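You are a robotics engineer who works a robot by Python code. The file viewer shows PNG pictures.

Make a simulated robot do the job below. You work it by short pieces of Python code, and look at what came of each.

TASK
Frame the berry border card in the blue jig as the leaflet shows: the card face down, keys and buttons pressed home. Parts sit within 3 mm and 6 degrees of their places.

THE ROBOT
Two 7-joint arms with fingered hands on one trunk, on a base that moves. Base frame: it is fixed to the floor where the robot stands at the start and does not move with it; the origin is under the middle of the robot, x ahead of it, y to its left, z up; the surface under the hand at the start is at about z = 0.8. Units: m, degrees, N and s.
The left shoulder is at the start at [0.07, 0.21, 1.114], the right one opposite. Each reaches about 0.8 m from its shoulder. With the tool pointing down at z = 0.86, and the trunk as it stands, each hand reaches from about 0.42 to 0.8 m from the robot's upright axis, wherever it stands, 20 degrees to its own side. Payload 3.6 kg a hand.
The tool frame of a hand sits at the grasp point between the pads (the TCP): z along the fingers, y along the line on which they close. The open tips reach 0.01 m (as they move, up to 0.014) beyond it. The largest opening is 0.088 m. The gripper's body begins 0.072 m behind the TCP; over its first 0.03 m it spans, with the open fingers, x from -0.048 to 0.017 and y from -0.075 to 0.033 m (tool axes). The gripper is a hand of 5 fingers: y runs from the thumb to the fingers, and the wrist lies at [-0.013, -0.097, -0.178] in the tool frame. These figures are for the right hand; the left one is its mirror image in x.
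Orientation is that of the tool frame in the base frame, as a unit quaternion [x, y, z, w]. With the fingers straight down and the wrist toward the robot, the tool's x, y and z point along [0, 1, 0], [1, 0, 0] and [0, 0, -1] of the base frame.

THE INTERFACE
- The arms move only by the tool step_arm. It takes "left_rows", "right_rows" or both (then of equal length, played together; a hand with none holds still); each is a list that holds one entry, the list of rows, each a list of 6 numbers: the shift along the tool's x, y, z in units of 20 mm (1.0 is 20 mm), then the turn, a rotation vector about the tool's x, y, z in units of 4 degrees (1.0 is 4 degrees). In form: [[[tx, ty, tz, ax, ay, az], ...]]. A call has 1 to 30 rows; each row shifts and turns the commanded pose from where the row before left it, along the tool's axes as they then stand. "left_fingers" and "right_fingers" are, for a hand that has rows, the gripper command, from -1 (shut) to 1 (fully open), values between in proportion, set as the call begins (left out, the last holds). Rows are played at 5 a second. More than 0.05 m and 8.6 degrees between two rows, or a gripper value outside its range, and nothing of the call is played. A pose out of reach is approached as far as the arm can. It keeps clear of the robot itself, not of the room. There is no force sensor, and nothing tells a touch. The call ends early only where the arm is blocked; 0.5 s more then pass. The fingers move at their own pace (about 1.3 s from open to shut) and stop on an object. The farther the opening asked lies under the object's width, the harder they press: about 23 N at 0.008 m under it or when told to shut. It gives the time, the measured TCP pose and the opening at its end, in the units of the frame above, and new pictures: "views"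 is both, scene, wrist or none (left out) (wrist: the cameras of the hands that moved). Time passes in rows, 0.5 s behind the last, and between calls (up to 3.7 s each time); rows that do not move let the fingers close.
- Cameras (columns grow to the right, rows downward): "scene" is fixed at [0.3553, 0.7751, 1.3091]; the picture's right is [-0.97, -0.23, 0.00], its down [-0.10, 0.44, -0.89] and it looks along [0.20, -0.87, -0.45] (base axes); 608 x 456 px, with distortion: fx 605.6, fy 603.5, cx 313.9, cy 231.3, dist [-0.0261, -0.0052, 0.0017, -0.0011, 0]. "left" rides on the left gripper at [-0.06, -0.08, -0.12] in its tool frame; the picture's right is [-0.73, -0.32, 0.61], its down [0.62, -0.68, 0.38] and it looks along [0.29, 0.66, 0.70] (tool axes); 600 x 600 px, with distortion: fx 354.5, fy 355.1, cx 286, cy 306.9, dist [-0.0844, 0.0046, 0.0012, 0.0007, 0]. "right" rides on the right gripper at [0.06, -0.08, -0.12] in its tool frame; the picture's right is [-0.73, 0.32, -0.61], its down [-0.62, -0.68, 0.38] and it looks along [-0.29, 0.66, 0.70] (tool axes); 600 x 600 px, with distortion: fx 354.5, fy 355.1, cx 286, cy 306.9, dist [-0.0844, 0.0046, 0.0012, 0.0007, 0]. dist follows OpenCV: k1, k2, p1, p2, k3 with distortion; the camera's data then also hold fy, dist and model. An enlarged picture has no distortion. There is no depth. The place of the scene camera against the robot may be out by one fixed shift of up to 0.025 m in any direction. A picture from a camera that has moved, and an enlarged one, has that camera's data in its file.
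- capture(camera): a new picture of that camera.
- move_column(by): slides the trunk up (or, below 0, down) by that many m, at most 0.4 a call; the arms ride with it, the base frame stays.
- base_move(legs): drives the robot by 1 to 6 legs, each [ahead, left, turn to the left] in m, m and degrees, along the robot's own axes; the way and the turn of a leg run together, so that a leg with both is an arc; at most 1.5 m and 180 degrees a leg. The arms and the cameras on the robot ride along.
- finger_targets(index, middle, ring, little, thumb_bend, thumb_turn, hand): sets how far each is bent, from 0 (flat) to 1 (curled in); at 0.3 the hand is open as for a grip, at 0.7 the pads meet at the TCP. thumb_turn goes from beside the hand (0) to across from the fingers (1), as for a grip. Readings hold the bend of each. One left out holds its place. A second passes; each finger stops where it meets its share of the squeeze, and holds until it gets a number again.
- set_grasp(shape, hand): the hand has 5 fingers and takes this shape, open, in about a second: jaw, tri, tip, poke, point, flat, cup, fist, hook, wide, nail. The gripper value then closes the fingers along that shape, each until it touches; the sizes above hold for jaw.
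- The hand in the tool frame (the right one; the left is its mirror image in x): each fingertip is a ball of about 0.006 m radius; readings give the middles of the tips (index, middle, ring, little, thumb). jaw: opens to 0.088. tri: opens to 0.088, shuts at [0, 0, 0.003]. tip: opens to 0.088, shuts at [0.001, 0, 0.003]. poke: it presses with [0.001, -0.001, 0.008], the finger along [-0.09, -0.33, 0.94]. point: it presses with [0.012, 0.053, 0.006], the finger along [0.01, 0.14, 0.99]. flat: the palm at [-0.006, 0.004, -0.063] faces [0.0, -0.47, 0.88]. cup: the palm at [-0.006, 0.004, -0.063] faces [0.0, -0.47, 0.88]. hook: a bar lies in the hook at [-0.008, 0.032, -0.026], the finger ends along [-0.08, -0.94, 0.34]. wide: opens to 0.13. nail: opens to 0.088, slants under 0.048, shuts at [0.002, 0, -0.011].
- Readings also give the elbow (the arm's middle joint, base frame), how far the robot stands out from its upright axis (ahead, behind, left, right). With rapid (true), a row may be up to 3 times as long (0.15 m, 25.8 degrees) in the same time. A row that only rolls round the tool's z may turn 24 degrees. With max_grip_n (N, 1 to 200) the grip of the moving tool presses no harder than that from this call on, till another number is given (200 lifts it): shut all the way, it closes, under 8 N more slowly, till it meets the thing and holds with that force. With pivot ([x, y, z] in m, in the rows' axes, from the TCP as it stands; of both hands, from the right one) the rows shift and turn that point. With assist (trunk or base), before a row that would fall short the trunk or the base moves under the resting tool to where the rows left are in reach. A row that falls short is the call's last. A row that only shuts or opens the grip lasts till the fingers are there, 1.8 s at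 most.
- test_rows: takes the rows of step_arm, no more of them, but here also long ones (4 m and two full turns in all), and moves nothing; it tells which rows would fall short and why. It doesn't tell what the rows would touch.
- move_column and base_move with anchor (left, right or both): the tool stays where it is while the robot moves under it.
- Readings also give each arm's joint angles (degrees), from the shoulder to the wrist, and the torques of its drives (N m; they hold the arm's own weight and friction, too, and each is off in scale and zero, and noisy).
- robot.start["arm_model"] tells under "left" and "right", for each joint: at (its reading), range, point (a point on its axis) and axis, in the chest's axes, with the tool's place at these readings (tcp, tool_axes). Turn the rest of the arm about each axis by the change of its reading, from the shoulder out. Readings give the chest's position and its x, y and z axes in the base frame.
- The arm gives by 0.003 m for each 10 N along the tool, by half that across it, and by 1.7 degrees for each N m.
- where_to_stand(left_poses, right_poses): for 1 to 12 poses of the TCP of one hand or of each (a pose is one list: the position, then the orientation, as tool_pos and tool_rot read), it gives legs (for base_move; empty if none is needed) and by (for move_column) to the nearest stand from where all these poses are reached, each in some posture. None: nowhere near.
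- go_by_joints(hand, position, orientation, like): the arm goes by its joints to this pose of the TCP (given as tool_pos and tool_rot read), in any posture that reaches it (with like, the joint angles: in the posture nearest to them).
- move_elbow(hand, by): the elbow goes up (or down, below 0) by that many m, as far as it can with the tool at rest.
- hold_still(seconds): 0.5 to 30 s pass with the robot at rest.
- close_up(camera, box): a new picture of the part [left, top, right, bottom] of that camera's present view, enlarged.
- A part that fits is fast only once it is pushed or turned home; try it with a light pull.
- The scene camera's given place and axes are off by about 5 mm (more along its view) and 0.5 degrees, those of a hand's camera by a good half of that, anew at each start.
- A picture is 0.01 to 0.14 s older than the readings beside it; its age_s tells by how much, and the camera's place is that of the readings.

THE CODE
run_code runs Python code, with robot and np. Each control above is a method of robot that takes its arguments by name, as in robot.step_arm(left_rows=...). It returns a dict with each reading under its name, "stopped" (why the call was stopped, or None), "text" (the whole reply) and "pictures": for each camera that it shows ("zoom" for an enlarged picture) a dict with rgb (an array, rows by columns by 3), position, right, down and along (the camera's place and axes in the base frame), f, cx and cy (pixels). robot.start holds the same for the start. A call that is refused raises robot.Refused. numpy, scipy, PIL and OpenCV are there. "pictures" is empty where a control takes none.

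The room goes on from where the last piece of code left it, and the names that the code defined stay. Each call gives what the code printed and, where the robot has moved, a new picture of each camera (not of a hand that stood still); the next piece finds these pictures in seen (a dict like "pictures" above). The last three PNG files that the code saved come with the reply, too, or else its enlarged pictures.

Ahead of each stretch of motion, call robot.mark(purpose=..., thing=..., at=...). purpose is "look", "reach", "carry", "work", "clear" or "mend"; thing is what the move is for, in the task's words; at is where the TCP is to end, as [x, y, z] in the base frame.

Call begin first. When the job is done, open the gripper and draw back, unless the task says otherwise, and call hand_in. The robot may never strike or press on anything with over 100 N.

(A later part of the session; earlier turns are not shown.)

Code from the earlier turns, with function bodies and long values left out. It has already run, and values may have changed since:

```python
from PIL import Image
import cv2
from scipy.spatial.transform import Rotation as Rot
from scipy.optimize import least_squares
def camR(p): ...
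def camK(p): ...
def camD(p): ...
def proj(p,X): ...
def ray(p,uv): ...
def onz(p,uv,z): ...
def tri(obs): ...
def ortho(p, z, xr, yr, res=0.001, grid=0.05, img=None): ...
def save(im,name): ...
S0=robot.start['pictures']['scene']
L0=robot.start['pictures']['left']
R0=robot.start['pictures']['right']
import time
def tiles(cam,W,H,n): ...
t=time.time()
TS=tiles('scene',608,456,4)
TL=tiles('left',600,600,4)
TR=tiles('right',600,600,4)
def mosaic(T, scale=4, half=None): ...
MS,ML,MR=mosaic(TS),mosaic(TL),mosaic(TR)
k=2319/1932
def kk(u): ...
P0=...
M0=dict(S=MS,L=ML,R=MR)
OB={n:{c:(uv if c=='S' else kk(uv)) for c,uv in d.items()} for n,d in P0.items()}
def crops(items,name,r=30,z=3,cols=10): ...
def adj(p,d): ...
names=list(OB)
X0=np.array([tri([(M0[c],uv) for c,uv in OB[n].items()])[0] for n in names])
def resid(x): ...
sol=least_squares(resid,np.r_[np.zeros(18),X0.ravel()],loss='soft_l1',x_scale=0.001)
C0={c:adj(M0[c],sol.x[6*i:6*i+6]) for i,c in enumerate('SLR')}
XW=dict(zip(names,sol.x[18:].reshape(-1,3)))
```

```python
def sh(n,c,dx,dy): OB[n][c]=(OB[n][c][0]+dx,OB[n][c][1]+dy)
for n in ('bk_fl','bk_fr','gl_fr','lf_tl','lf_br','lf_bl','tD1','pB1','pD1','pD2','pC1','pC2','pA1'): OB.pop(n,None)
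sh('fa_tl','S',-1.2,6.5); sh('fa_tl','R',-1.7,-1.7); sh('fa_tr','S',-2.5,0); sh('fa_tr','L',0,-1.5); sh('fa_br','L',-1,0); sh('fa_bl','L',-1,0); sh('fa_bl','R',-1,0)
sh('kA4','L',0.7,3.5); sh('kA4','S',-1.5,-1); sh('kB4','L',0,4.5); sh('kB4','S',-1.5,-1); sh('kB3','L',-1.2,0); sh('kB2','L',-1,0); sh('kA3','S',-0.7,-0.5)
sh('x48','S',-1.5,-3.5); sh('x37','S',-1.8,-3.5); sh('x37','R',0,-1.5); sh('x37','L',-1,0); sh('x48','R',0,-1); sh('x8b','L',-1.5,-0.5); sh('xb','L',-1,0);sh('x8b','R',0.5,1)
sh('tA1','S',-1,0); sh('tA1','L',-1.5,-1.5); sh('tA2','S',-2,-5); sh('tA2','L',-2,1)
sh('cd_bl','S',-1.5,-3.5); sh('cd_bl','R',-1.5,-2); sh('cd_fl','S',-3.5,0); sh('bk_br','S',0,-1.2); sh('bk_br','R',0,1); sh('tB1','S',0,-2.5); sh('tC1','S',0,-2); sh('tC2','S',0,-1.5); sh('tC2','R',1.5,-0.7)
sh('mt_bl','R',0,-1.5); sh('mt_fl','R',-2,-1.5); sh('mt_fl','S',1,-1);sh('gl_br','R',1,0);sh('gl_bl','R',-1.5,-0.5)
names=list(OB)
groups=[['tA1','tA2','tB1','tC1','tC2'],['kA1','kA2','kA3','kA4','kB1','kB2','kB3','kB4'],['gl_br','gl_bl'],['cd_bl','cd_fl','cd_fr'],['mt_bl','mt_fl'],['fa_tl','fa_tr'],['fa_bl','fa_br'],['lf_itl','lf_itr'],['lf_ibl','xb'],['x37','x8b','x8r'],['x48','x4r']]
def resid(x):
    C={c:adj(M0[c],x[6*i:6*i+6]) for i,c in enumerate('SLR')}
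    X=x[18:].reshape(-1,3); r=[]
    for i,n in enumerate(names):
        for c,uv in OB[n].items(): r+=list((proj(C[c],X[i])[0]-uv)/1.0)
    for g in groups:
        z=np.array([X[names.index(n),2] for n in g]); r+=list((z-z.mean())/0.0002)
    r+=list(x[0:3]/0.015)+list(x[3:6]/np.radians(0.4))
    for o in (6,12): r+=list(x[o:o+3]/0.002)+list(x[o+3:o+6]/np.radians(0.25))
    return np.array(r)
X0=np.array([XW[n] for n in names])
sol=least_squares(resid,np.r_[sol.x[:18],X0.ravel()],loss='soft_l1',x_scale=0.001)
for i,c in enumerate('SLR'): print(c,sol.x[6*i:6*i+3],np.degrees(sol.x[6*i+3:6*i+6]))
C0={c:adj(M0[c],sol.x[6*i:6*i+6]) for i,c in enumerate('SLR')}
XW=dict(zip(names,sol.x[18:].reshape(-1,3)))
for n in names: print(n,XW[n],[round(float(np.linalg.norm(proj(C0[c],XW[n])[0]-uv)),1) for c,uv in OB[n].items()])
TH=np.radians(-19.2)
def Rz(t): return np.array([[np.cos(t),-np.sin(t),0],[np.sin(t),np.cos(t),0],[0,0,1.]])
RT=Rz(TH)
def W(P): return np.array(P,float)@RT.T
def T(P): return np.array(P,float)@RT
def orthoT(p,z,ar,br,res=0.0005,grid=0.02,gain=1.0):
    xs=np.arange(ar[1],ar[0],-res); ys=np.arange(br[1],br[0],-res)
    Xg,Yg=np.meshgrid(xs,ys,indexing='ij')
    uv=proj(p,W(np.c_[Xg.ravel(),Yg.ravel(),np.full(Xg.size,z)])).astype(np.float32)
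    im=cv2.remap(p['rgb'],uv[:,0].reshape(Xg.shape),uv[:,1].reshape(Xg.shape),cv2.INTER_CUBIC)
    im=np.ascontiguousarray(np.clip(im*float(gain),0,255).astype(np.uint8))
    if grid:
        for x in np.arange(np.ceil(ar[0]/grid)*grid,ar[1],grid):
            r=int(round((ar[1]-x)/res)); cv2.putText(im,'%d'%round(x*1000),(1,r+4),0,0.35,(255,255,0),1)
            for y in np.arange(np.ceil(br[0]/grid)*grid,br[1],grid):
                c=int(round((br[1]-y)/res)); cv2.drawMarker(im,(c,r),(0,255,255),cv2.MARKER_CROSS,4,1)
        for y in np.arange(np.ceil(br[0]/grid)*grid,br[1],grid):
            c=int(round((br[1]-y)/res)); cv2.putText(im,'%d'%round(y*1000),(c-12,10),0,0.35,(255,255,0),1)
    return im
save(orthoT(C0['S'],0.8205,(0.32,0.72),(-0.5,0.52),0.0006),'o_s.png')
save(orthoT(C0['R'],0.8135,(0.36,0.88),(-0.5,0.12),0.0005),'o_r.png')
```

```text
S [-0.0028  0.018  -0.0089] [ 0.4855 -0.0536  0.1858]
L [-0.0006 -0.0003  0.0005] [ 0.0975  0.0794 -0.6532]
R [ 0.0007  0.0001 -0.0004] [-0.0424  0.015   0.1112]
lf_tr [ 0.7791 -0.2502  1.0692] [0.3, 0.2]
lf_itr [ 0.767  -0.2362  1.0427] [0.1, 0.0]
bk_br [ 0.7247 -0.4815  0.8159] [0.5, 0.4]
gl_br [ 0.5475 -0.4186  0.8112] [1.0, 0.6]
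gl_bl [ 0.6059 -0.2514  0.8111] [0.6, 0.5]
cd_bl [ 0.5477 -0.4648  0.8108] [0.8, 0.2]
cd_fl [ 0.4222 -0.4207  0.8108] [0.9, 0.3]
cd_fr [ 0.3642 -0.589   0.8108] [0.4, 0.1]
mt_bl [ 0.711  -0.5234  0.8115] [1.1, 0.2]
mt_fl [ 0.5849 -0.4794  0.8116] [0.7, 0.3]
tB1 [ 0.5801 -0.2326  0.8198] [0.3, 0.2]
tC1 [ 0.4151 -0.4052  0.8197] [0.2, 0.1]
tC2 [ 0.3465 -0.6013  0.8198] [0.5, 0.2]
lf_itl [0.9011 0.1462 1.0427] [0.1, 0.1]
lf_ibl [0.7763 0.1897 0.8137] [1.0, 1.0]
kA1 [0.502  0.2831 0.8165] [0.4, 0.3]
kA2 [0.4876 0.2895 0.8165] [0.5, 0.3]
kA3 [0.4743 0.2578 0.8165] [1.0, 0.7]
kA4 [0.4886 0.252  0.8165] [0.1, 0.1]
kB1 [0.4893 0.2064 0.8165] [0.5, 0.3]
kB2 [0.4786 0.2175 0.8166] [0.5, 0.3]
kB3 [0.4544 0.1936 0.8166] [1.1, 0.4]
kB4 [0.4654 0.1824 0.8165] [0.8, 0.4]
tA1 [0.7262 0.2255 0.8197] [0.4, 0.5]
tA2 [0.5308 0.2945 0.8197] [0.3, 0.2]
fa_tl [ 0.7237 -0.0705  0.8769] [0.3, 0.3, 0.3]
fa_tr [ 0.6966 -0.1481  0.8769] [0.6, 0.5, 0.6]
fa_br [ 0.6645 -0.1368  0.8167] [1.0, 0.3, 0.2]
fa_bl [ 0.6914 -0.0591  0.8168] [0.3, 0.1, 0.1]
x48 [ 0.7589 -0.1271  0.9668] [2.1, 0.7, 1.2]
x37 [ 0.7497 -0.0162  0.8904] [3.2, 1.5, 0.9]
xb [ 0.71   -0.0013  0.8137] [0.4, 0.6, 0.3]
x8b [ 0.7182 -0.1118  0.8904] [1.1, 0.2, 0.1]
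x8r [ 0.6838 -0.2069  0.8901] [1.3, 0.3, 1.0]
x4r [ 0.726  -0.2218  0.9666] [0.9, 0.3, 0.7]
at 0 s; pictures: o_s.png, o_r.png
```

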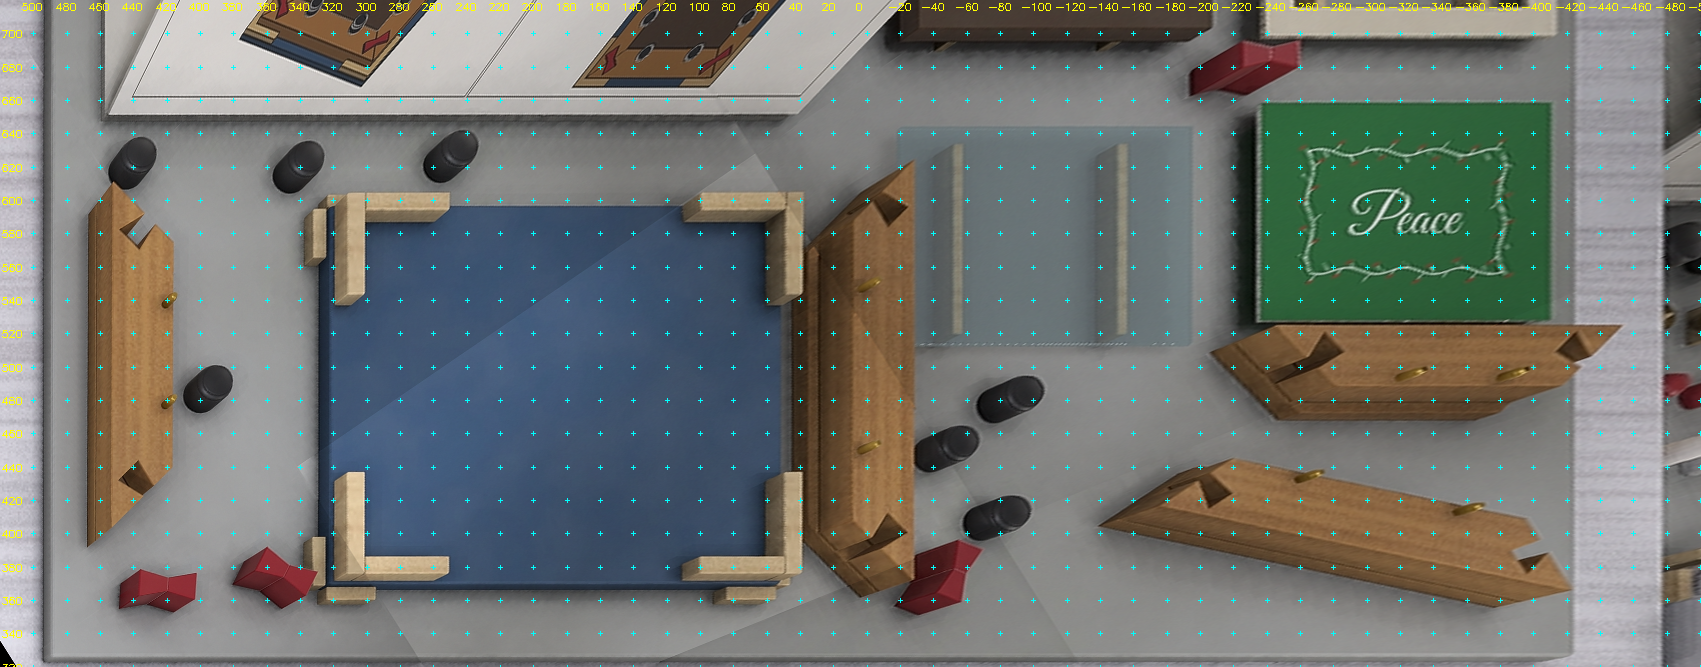

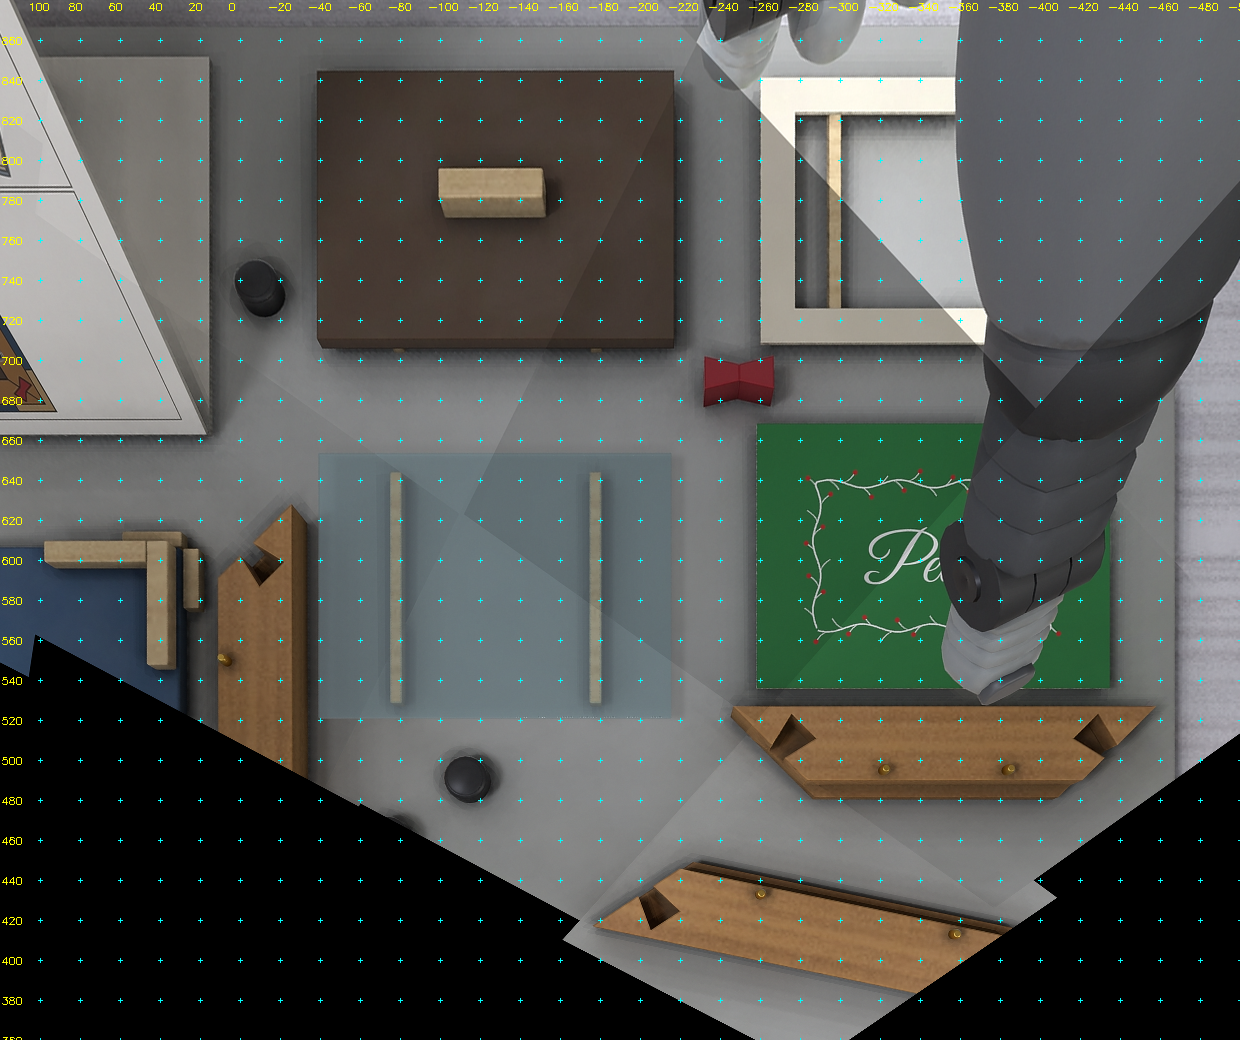

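```python
CAL={'scene':sol.x[0:6].copy()}
def toolcorr(p,d):  # correction in the camera's own axes
    q=dict(p); Rc=camR(p).T
    q['position']=np.array(p['position'])+Rc@d[:3]
    Rn=Rc@Rot.from_rotvec(d[3:]).as_matrix()
    q['right'],q['down'],q['along']=Rn.T
    return q
for c,nm,o in (('L','left',6),('R','right',12)):
    Rc=camR(M0[c]); CAL[nm]=np.r_[Rc@sol.x[o:o+3],Rc@sol.x[o+3:o+6]]
def cal(p,cam):
    p=p.get('raw',p)
    q=adj(p,CAL['scene']) if cam=='scene' else toolcorr(p,CAL[cam])
    q['raw']=p; q['cam']=cam; return q
def cap(cam):
    r=robot.capture(camera=cam); return cal(r['pictures'][cam],cam)
def zoom(cam,X,px=100,base=None):
    p=base if base is not None else (cal(S0,'scene') if cam=='scene' else cap(cam))
    u,v=proj(p,X)[0]; H,Wd=p['rgb'].shape[:2]
    w=px; h=px*H/Wd
    l=int(np.clip(u-w/2,0,Wd-w)); t=int(np.clip(v-h/2,0,H-h))
    r=robot.close_up(camera=cam,box=[l,t,int(l+w),int(t+h)])
    return cal(r['pictures']['zoom'],cam)
def planeview(p,O,ex,ey,xr,yr,res,grid=0.005,gain=1.0):
    # O, ex (to the right), ey (up) in table axes
    xs=np.arange(xr[0],xr[1],res); ys=np.arange(yr[1],yr[0],-res)
    Yg,Xg=np.meshgrid(ys,xs,indexing='ij')
    P=np.array(O)+Xg.reshape(-1,1)*np.array(ex)+Yg.reshape(-1,1)*np.array(ey)
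    uv=proj(p,W(P)).astype(np.float32)
    im=cv2.remap(p['rgb'],uv[:,0].reshape(Xg.shape),uv[:,1].reshape(Xg.shape),cv2.INTER_CUBIC)
    im=np.ascontiguousarray(np.clip(im*float(gain),0,255).astype(np.uint8))
    for y in np.arange(np.ceil(yr[0]/grid)*grid,yr[1],grid):
        r=int(round((yr[1]-y)/res)); cv2.putText(im,'%d'%round(y*1000),(1,r+4),0,0.35,(255,255,0),1)
        for x in np.arange(np.ceil(xr[0]/grid)*grid,xr[1],grid):
            c=int(round((x-xr[0])/res)); cv2.drawMarker(im,(c,r),(0,255,255),cv2.MARKER_CROSS,4,1)
    for x in np.arange(np.ceil(xr[0]/grid)*grid,xr[1],grid):
        c=int(round((x-xr[0])/res)); cv2.putText(im,'%d'%round(x*1000),(c-10,10),0,0.35,(255,255,0),1)
    return im
for n in XW: 
    if n[0] in 'tkcgmb': print(n,T(XW[n]))
ims=[]
for n,half in (('tA2',0.02),('kA2',0.02),('tC1',0.02),('cd_bl',0.02)):
    z=zoom('scene',XW[n],100); t=T(XW[n])
    ims.append(planeview(z,[0,t[1],0],[-1,0,0],[0,0,1],(-t[0]-half,-t[0]+half),(0.795,0.83),0.0001))
h=min(i.shape[0] for i in ims)
save(np.hstack([i[:h] for i in ims]),'v.png')
z1=zoom('scene',W([0.53,-0.13,0.81]),100); z2=zoom('scene',W([0.72,-0.15,0.81]),100); z3=zoom('scene',W([0.55,0.03,0.81]),100); z4=zoom('scene',W([0.38,0.31,0.81]),100)
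save(np.vstack([np.hstack([z1['rgb'][:440],z2['rgb'][:440]]),np.hstack([z3['rgb'][:440],z4['rgb'][:440]])]),'z.png')
```

```text
bk_br [ 0.8427 -0.2164  0.8159]
gl_br [ 0.6547 -0.2153  0.8112]
gl_bl [ 0.6549 -0.0381  0.8111]
cd_bl [ 0.6701 -0.2588  0.8108]
cd_fl [ 0.5371 -0.2584  0.8108]
cd_fr [ 0.5376 -0.4364  0.8108]
mt_bl [ 0.8435 -0.2604  0.8115]
mt_fl [ 0.71   -0.2603  0.8116]
tB1 [ 0.6243 -0.0288  0.8198]
tC1 [ 0.5252 -0.2461  0.8197]
tC2 [ 0.525  -0.4539  0.8198]
kA1 [0.381  0.4324 0.8165]
kA2 [0.3653 0.4337 0.8165]
kA3 [0.3632 0.3994 0.8165]
kA4 [0.3786 0.3986 0.8165]
kB1 [0.3942 0.3558 0.8165]
kB2 [0.3804 0.3628 0.8166]
kB3 [0.3654 0.3323 0.8166]
kB4 [0.3796 0.3253 0.8165]
tA1 [0.6117 0.4517 0.8197]
tA2 [0.4044 0.4526 0.8197]
at 0 s; pictures: v.png, z.png
```

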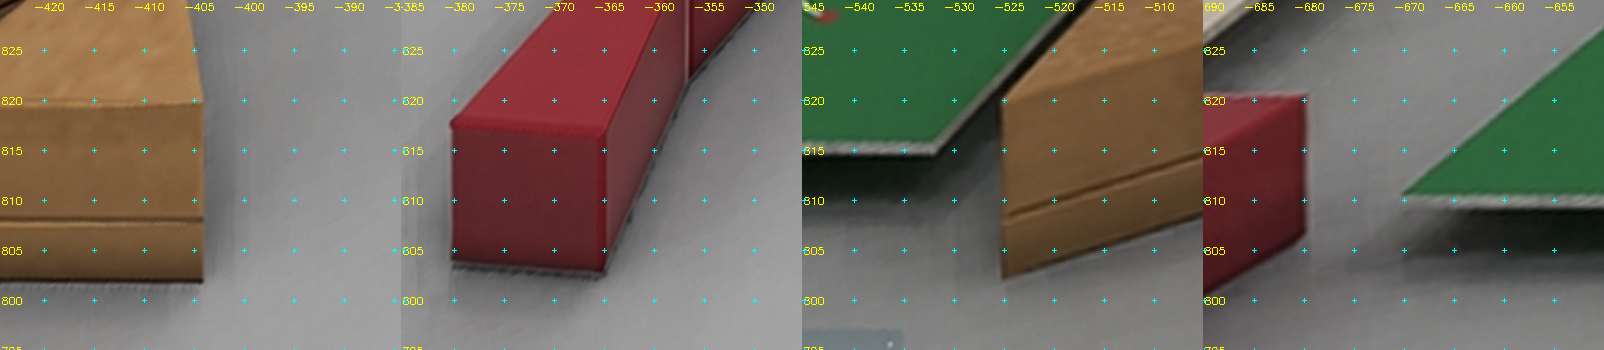

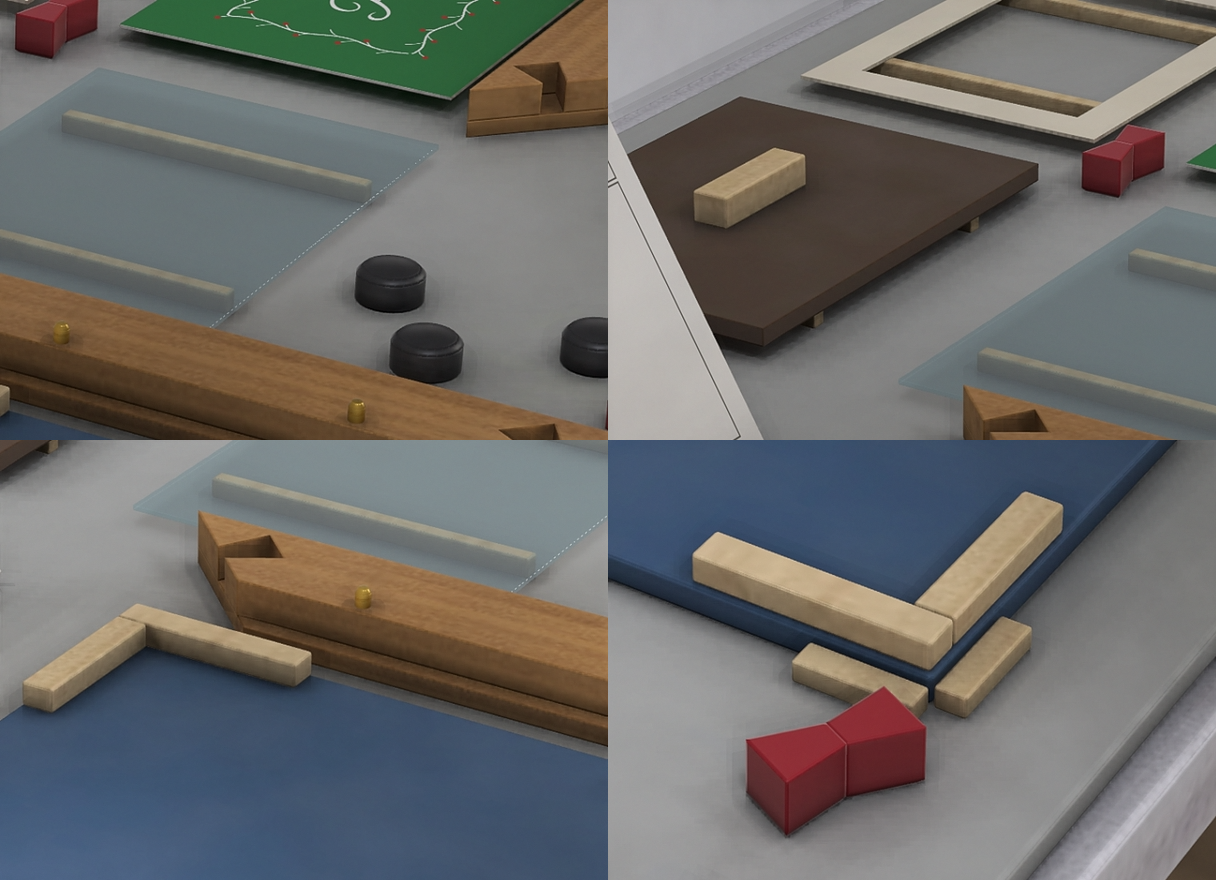

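```python
ims=[]
for c,cn,cor in (('L','left',(0.392,0.30)),('L','left',(0.60,0.30)),('R','right',(0.60,0.04))):
    z=zoom(cn,W([cor[0],cor[1],0.815]),110,base=cal(L0 if c=='L' else R0,cn))
    zs=zoom('scene',W([cor[0],cor[1],0.815]),100)
    ar=(cor[0]-0.03,cor[0]+0.03); br=(cor[1]-0.03,cor[1]+0.03)
    a=orthoT(z,0.816,ar,br,0.00012,0.005,1.3); b=orthoT(zs,0.816,ar,br,0.00012,0.005)
    ims.append(np.vstack([a[:498,:498],b[:498,:498]]))
save(np.hstack(ims),'j.png')
z=zoom('right',W([0.507,-0.30,0.82]),130,base=cal(R0,'right'))
save(orthoT(z,0.8198,(0.47,0.535),(-0.345,-0.24),0.0001,0.005),'r.png')
```

```text
at 0 s; pictures: j.png, r.png
```

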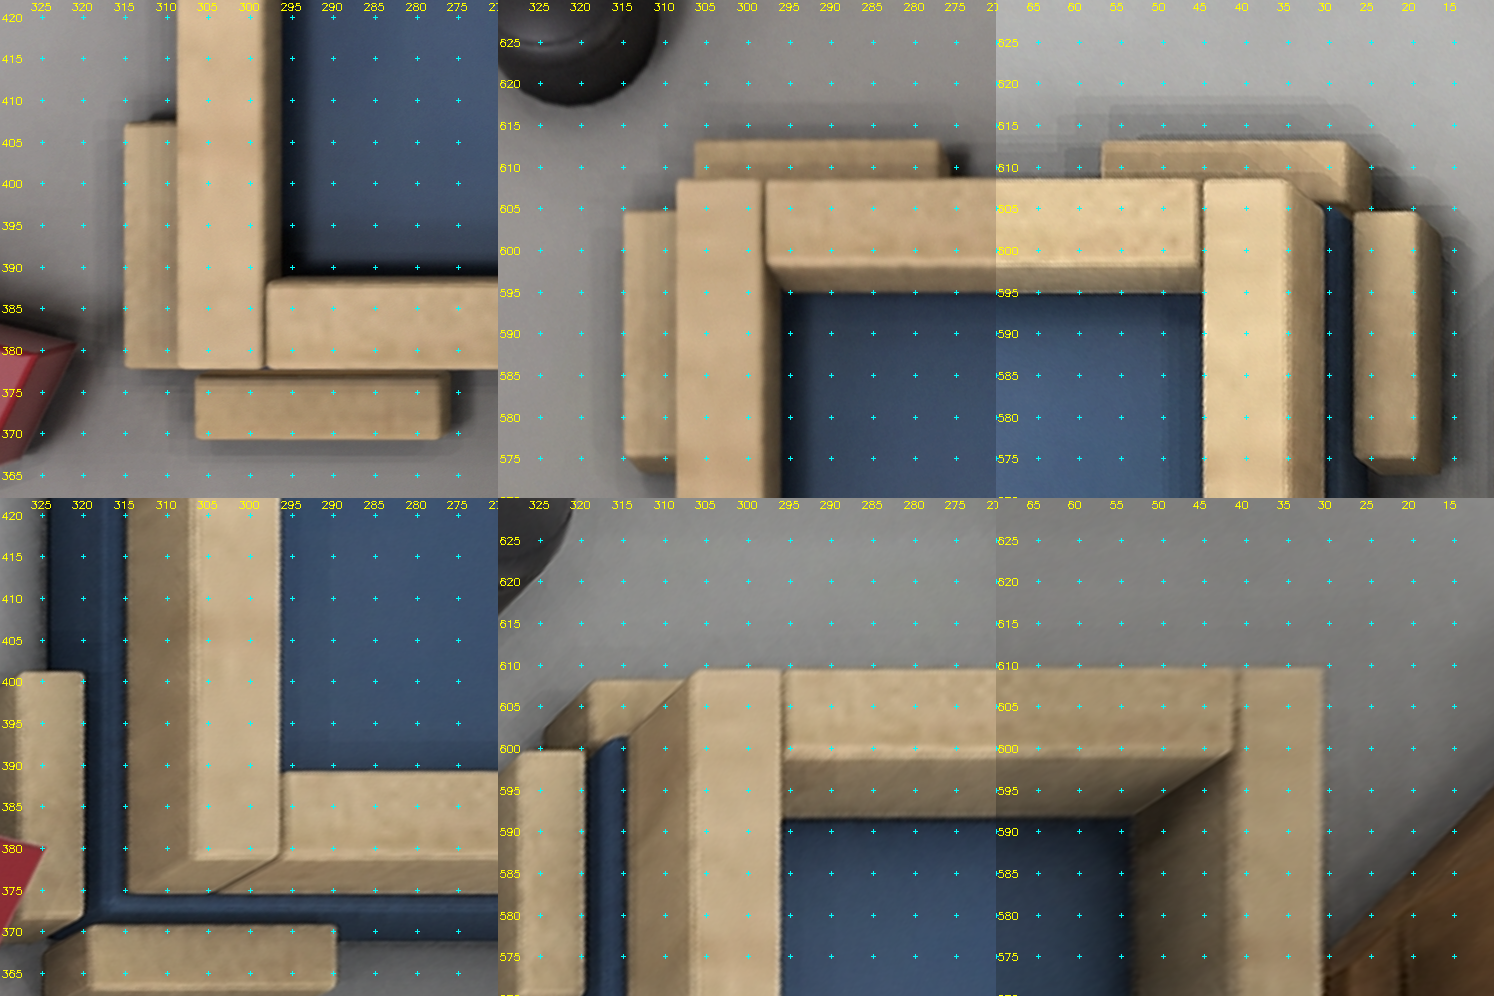

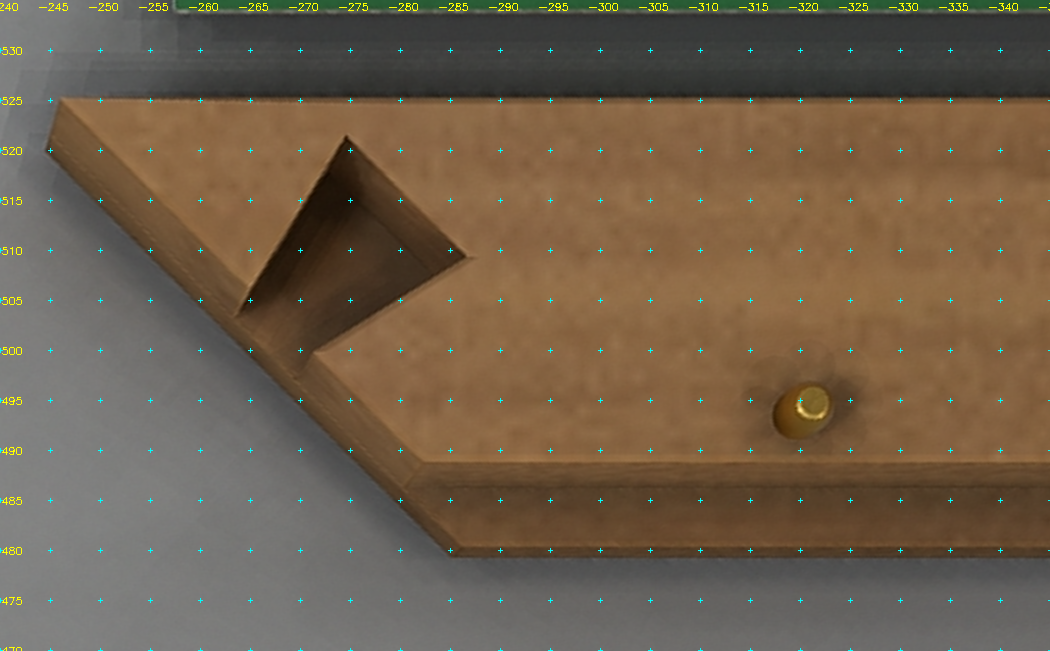

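```python
from scipy.ndimage import map_coordinates, gaussian_filter1d
def edge_meas(p,A,B,srch,n=None,trim=0.12,minstr=1.5,pol=None):
    # A,B in table axes; srch in m
    L=np.linalg.norm(B-A); n=n or int(np.clip(L/0.004,3,14))
    ts=np.linspace(trim,1-trim,n); X=A+(B-A)*ts[:,None]
    uv=proj(p,W(X)); uv2=proj(p,W(X+(B-A)*1e-3)); H,Wd=p['rgb'].shape[:2]
    if 'flt' not in p: p['flt']=cv2.GaussianBlur(p['rgb'].astype(np.float32),(0,0),0.8)
    out=[]
    for t,x,u,u2 in zip(ts,X,uv,uv2):
        mpp=abs((W(x)-p['position'])@np.array(p['along']))/p['f']; s=max(2.0,srch/mpp)
        if not(s+6<u[0]<Wd-s-6 and s+6<u[1]<H-s-6): continue
        d=u2-u; d/=np.linalg.norm(d)+1e-12; nr=np.array([-d[1],d[0]])
        o=np.arange(-s-2,s+2.01,0.5); al=np.linspace(-3,3,5)
        pts=(u+o[:,None,None]*nr+al[None,:,None]*d).astype(np.float32)
        pr=cv2.remap(p['flt'],pts[...,0],pts[...,1],cv2.INTER_LINEAR).mean(1)
        gr=np.gradient(pr,0.5,axis=0); g=np.linalg.norm(gr,axis=1)
        if pol is not None: g=np.maximum(0,gr@pol*np.sign(1))
        wg=g*np.exp(-0.5*(o/(s*0.9))**2); wg[:3]=0; wg[-3:]=0
        i=int(np.argmax(wg))
        if g[i]<minstr or i<4 or i>len(o)-5: continue
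        den=g[i-1]-2*g[i]+g[i+1]; off=o[i]+(0.25*(g[i-1]-g[i+1])/den if den<-1e-9 else 0)
        out.append((t,u+nr*np.clip(off,o[i]-1,o[i]+1),nr,mpp))
    return out
def fit(model,x0,pics,srchs=(0.003,0.0015,0.0008),prior=None,sig=0.00015,verbose=True,mask=None):
    x=np.array(x0,float)
    for s in srchs:
        segs=model(x); ms=[]
        for k,p in enumerate(pics):
            ids=[];ts=[];us=[];ns=[];mp=[]
            for j,(A,B) in enumerate(segs):
                for t,u,nr,mpp in edge_meas(p,A,B,s):
                    if mask is not None and not mask(p,u): continue
                    ids.append(j);ts.append(t);us.append(u);ns.append(nr);mp.append(mpp)
            if ids: ms.append((p,np.array(ids),np.array(ts),np.array(us),np.array(ns),np.array(mp)))
        def res(x,pr=True):
            sg=np.array(model(x)); r=[]
            for p,ids,ts,us,ns,mp in ms:
                X=sg[ids,0]+(sg[ids,1]-sg[ids,0])*ts[:,None]
                r.append(((proj(p,W(X))-us)*ns).sum(1)*mp/max(sig,s/6))
            if pr and prior is not None: r.append((x-np.array(x0))/np.array(prior))
            return np.concatenate(r)
        so=least_squares(res,x,loss='cauchy',x_scale=0.001); x=so.x
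    r=res(x,False)*max(sig,s/6)
    if verbose: print('fit',np.round(x*1000,2),'n',[len(m[1]) for m in ms],'med %.2f mm'%(np.median(abs(r))*1000),'inl %.2f'%np.mean(abs(r)<0.0003))
    return x
def draw(p,segs,col=(0,255,0),im=None):
    im=np.ascontiguousarray(p['rgb'].copy()) if im is None else im
    for A,B in segs:
        uv=proj(p,W(np.linspace(A,B,6)))
        if (abs(uv)>5000).any(): continue
        cv2.polylines(im,[np.round(uv*16).astype(np.int32)],False,col,1,cv2.LINE_AA,4)
    return im
def poly(P): P=np.array(P,float); return [(P[i],P[(i+1)%len(P)]) for i in range(len(P))]
def place(segs,a,b,z,yaw,Rm=None):
    Rm=Rz(yaw) if Rm is None else Rm; o=np.array([a,b,z]); return [(Rm@A+o,Rm@B+o) for A,B in segs]
def jig_segs(ha,hb,t=0.010,l=0.050):
    s=[]
    for sa in (1,-1):
        for sb in (1,-1):
            s+=[(np.array([sa*(ha+t),sb*hb,0]),np.array([sa*(ha-l),sb*hb,0])),(np.array([sa*(ha+t),sb*(hb+t),0]),np.array([sa*(ha-l),sb*(hb+t),0])),
                (np.array([sa*ha,sb*hb,0]),np.array([sa*ha,sb*(hb-l),0])),(np.array([sa*(ha+t),sb*(hb+t),0]),np.array([sa*(ha+t),sb*(hb-l),0]))]
    return s
def jigm(x): return place(jig_segs(x[4],x[5],x[6]),*x[:4])
MSc,MLc,MRc=cal(MS,'scene'),cal(ML,'left'),cal(MR,'right')
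ZS=[zoom('scene',W([a,b,0.817]),100) for a in (0.41,0.58) for b in (0.28,0.06)]
JIG=fit(jigm,[0.4932,0.1715,0.8177,0,0.105,0.1268,0.010],ZS+[MLc,MRc],srchs=(0.0015,0.001,0.0006))
def rail_top(L,w=0.0364,pw=0.010,pe=0.0173,pl=0.0177,pc=0.0295):
    # origin: middle of the outer top edge; x inward, y along
    h=L/2; s=[(np.array([0,-h,0]),np.array([0,h,0])),(np.array([w,-h+w,0]),np.array([w,h-w,0]))]
    for sg in (1,-1):
        tip=np.array([0,sg*h,0]); m=np.array([1,-sg,0])/2**.5; n=np.array([-1,-sg,0])/2**.5
        q=[tip,tip+m*(pc-pw/2),tip+m*(pc-pe/2)+n*pl,tip+m*(pc+pe/2)+n*pl,tip+m*(pc+pw/2),tip+m*w*2**.5]
        s+=[(q[i],q[i+1]) for i in range(5)]
    return s
def railm_full(x): return place(rail_top(*x[4:10]),*x[:4])
ZC=[zoom('right',W([0.507,b,0.82]),130,base=cal(R0,'right')) for b in (-0.29,-0.41)]+[zoom('scene',W([0.507,-0.35,0.82]),100)]
xC=fit(railm_full,[0.5251,-0.350,0.8198,np.pi,0.208,0.0364,0.010,0.0173,0.0177,0.0305],ZC,srchs=(0.002,0.001,0.0006))
save(np.hstack([draw(z,railm_full(xC))[:450] for z in ZC]),'r.png')
save(np.hstack([draw(z,jigm(JIG))[:450] for z in ZS[:3]]),'j.png')
```

```text
fit [492.91 171.19 817.34  -0.04 104.54 126.78  10.47] n [54, 54, 54, 54, 115, 54] med 0.09 mm inl 0.94
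fit [ 525.13 -349.87  820.21 3141.85  208.14   36.41    8.75   17.16   17.6    31.48] n [40, 45, 70] med 0.03 mm inl 0.97
at 0 s; pictures: r.png, j.png
```

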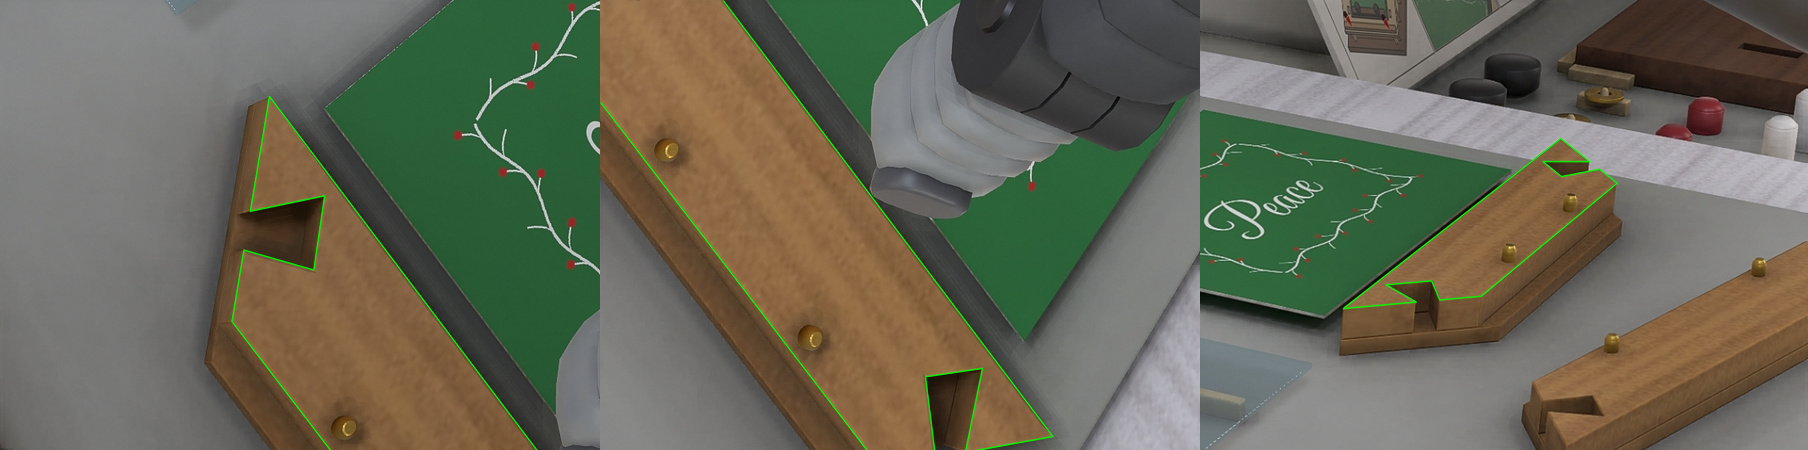

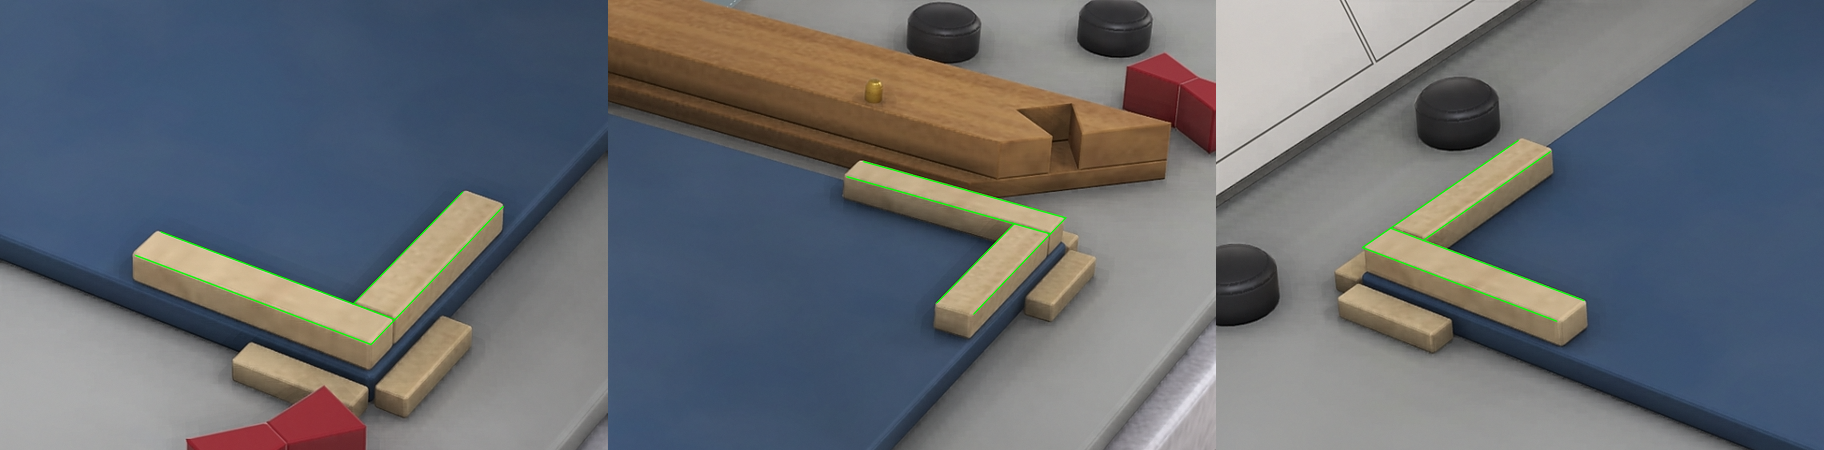

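```python
RP=(0.03641,0.00875,0.01716,0.0176,0.03148)
LS=0.20814
def railm(L): return lambda x: place(rail_top(L,*RP),*x[:4])
def railmL(x): return place(rail_top(x[4],*RP),*x[:4])
ZB=[zoom('scene',W([a,-0.01,0.82]),100) for a in (0.44,0.56)]
xB=fit(railmL,[0.4985,-0.0288,0.820,np.pi/2,0.2527],ZB+[MRc],srchs=(0.003,0.0015,0.0006))
ZD=[zoom('scene',W([0.41,-0.3,0.82]),110)]
xD=fit(railmL,[0.391,-0.302,0.820,np.radians(-11.8),0.2527],ZD+[MRc],srchs=(0.004,0.002,0.001,0.0006))
ZA=[zoom('scene',W([a,0.435,0.82]),110) for a in (0.45,0.57)]
xA=fit(railmL,[0.508,0.4521,0.820,-np.pi/2,0.208],ZA+[MLc],srchs=(0.002,0.001,0.0006))
def key_top(L=0.0342,e=0.0156,w=0.008):
    h=L/2; return poly([[-h,-e/2,0],[0,-w/2,0],[h,-e/2,0],[h,e/2,0],[0,w/2,0],[-h,e/2,0]])
def keym_full(x): return place(key_top(*x[4:7]),*x[:4])
ZK=[zoom('scene',W([0.375,0.38,0.816]),100),zoom('left',W([0.375,0.38,0.816]),130,base=cal(L0,'left'))]
k1=fit(keym_full,[0.372,0.416,0.8165,np.radians(86.4),0.0342,0.0156,0.008],ZK,srchs=(0.0015,0.001,0.0005))
k2=fit(keym_full,[0.380,0.344,0.8165,np.radians(63.5),0.0342,0.0156,0.008],ZK,srchs=(0.0015,0.001,0.0005))
save(np.hstack([draw(z,keym_full(k1)+keym_full(k2))[:450] for z in ZK]+[draw(ZD[0],railmL(xD))[:450]]),'k.png')
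a=orthoT(zoom('scene',W([0.42,-0.07,0.812]),110),0.8163,(0.345,0.52),(-0.16,-0.0),0.00025,0.01)
b=orthoT(MRc,0.8163,(0.64,0.815),(-0.29,0.02),0.00025,0.01)
save(np.hstack([a[:698],b[:698]]),'k2.png')
```

```text
fit [ 498.52  -28.76  820.1  1571.89  252.42] n [41, 41, 34] med 0.06 mm inl 0.93
fit [ 391.43 -300.03  820.23 -203.45  252.35] n [70, 45] med 0.08 mm inl 0.97
fit [  508.03   452.34   819.87 -1574.86   207.98] n [42, 39, 61] med 0.05 mm inl 0.92
fit [ 371.78  416.12  817.04 1503.54   33.68   15.45    7.57] n [22, 22] med 0.09 mm inl 0.91
fit [ 379.76  344.39  816.94 1108.1    33.48   15.43    7.53] n [22, 22] med 0.08 mm inl 0.95
at 0 s; pictures: k.png, k2.png
```

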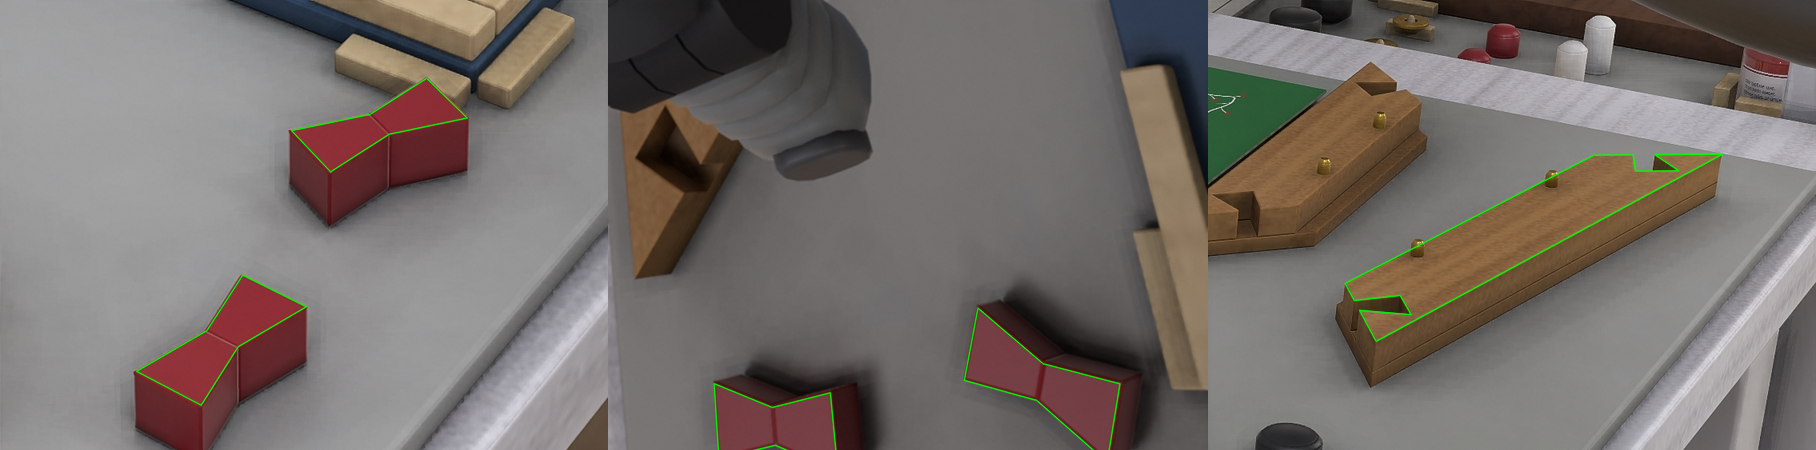

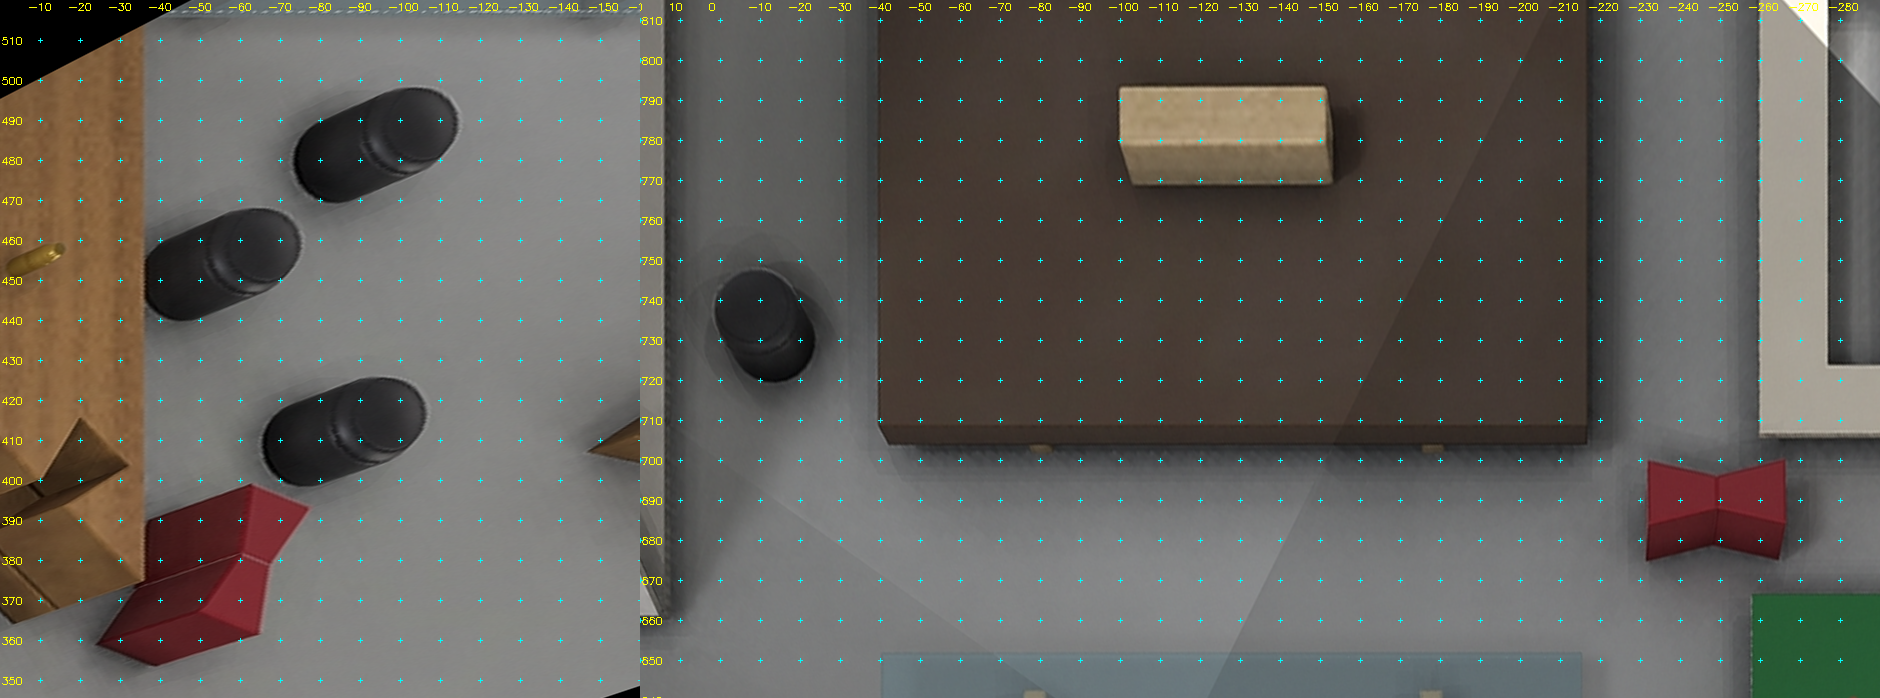

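```python
KP=(0.0336,0.01544,0.00755)
def keym(x): return place(key_top(*KP),*x[:4])
k3=fit(keym,[0.380,-0.0625,0.817,np.radians(-23)],[zoom('scene',W([0.38,-0.06,0.812]),100)],srchs=(0.002,0.001,0.0005),prior=[.01,.01,0.00002,1])
k4=fit(keym,[0.6918,-0.249,0.817,np.radians(90)],[zoom('scene',W([0.69,-0.25,0.812]),100),MRc],srchs=(0.002,0.001,0.0005),prior=[.01,.01,0.0002,1])
ZT=0.802
def rev_cloud(prof,n=72):
    t=np.linspace(0,2*np.pi,n,endpoint=False)
    return np.vstack([np.c_[r*np.cos(t),r*np.sin(t),np.full(n,z)] for r,z in prof])
def silfit(cloud,x0,pics,prior,srchs=(0.003,0.0015,0.0007),nd=36,verbose=True,mask=None,minstr=1.5):
    x=np.array(x0,float); th=np.linspace(0,2*np.pi,nd,endpoint=False); N=np.c_[np.cos(th),np.sin(th)]
    for s in srchs:
        ms=[]
        for p in pics:
            if 'flt' not in p: p['flt']=cv2.GaussianBlur(p['rgb'].astype(np.float32),(0,0),0.8)
            X=cloud(x); uv=proj(p,W(X)); H,Wd=p['rgb'].shape[:2]
            mpp=abs((W(X.mean(0))-p['position'])@np.array(p['along']))/p['f']; sp=max(2,s/mpp); ii=[];hh=[];uu=[]
            for j,nr in enumerate(N):
                u=uv[np.argmax(uv@nr)]
                if not(sp+4<u[0]<Wd-sp-4 and sp+4<u[1]<H-sp-4): continue
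                if mask is not None and not mask(p,u,nr): continue
                o=np.arange(-sp-2,sp+2.01,0.5); al=np.array([-1.,0,1]); d=np.array([-nr[1],nr[0]])
                pts=(u+o[:,None,None]*nr+al[None,:,None]*d).astype(np.float32)
                pr=cv2.remap(p['flt'],pts[...,0],pts[...,1],cv2.INTER_LINEAR).mean(1)
                g=np.linalg.norm(np.gradient(pr,0.5,axis=0),axis=1); wg=g*np.exp(-0.5*(o/(sp*0.9))**2); wg[:3]=0; wg[-3:]=0
                i=int(np.argmax(wg))
                if g[i]<minstr or i<4 or i>len(o)-5: continue
                den=g[i-1]-2*g[i]+g[i+1]; off=o[i]+np.clip(0.25*(g[i-1]-g[i+1])/den if den<-1e-9 else 0,-1,1)
                ii.append(j); hh.append(u@nr+off)
            if ii: ms.append((p,np.array(ii),np.array(hh),mpp))
        sg=max(0.00012,s/6)
        def res(x,pr=True):
            X=W(cloud(x)); r=[((proj(p,X)@N[ii].T).max(0)-hh)*mpp/sg for p,ii,hh,mpp in ms]
            if pr: r.append((x-np.array(x0))/np.array(prior))
            return np.concatenate(r)
        x=least_squares(res,x,loss='cauchy',x_scale=0.001,diff_step=None).x
    r=res(x,False)*sg
    if verbose: print('sil',np.round(x*1000,2),'n',[len(m[1]) for m in ms],'med %.2f mm'%(np.median(abs(r))*1000),'inl %.2f'%np.mean(abs(r)<0.0003))
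    return x
def drawsil(p,X,im=None,col=(0,255,0)):
    im=np.ascontiguousarray(p['rgb'].copy()) if im is None else im
    h=cv2.convexHull(proj(p,W(X)).astype(np.float32))
    cv2.polylines(im,[np.round(h*16).astype(np.int32)],True,col,1,cv2.LINE_AA,4); return im
def btn_cloud_full(x):
    r,h,c,c0=x[3:7]
    return rev_cloud([(r-c0,0),(r,c0),(r,h-c),(r-0.3*c,h-0.3*c),(r-c,h)])+x[:3]
zb=zoom('scene',W([0.496,0.378,0.81]),100); zl=zoom('left',W([0.496,0.378,0.81]),100,base=cal(L0,'left'))
xb=silfit(btn_cloud_full,[0.4955,0.379,0.802,0.0105,0.012,0.002,0.0008],[zb,zl],[.01,.01,.002,.002,.002,.001,.0005])
save(np.hstack([drawsil(z,btn_cloud_full(xb))[:450] for z in (zb,zl)]),'b.png')
def rect(La,Lb): return poly([[-La/2,-Lb/2,0],[La/2,-Lb/2,0],[La/2,Lb/2,0],[-La/2,Lb/2,0]])
def sheetm(x): return place(rect(x[4],x[5]),*x[:4])
zz=[zoom('scene',W([a,b,0.812]),130) for a,b in ((0.588,-0.127),(0.604,-0.347),(0.777,-0.349),(0.777,-0.128))]
xG=fit(sheetm,[0.5885,-0.1267,0.8115,0,0.133,0.1775],[zz[0],MRc],srchs=(0.0015,0.001,0.0005))
xK=fit(sheetm,[0.6037,-0.3475,0.811,0,0.133,0.1775],[zz[1],MRc],srchs=(0.0015,0.001,0.0005))
xM=fit(sheetm,[0.7768,-0.349,0.8115,0,0.133,0.1775],[zz[2],MRc],srchs=(0.0015,0.001,0.0005))
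xMw=fit(sheetm,[0.7768,-0.349,0.8115,0,0.098,0.143],[zz[2],MRc],srchs=(0.0015,0.001,0.0005))
xBk=fit(sheetm,[0.7762,-0.128,0.816,0,0.133,0.1775],[zz[3],MRc],srchs=(0.0015,0.001,0.0005))
xH=fit(sheetm,[0.7762,-0.128,0.828,0,0.014,0.05],[zz[3],MRc],srchs=(0.002,0.001,0.0005))
save(np.hstack([draw(zz[0],sheetm(xG))[:450],draw(zz[2],sheetm(xM)+sheetm(xMw))[:450],draw(zz[3],sheetm(xBk)+sheetm(xH))[:450]]),'s.png')
```

```text
fit [ 379.77  -62.67  817.   -381.85] n [22] med 0.08 mm inl 1.00
fit [ 691.28 -248.56  817.68 1582.87] n [22, 22] med 0.21 mm inl 0.77
sil [498.95 381.79 800.94  10.95  11.44   2.32   0.96] n [36, 36] med 0.05 mm inl 1.00
fit [ 589.   -126.76  811.11    0.34  132.71  177.66] n [55, 56] med 0.03 mm inl 0.91
fit [ 603.53 -347.47  810.62   -0.26  133.83  177.54] n [56, 48] med 0.04 mm inl 0.77
fit [ 777.03 -349.51  811.2    -0.2   134.43  178.29] n [55, 34] med 0.06 mm inl 0.80
fit [ 776.35 -349.12  811.35    0.17   97.07  143.03] n [56, 32] med 0.05 mm inl 0.92
fit [ 775.51 -127.86  816.31    0.45  133.06  177.19] n [39, 56] med 0.04 mm inl 0.97
fit [ 775.2  -127.98  828.01    3.86   14.2    50.08] n [30, 30] med 0.05 mm inl 0.97
at 0 s; pictures: b.png, s.png
```

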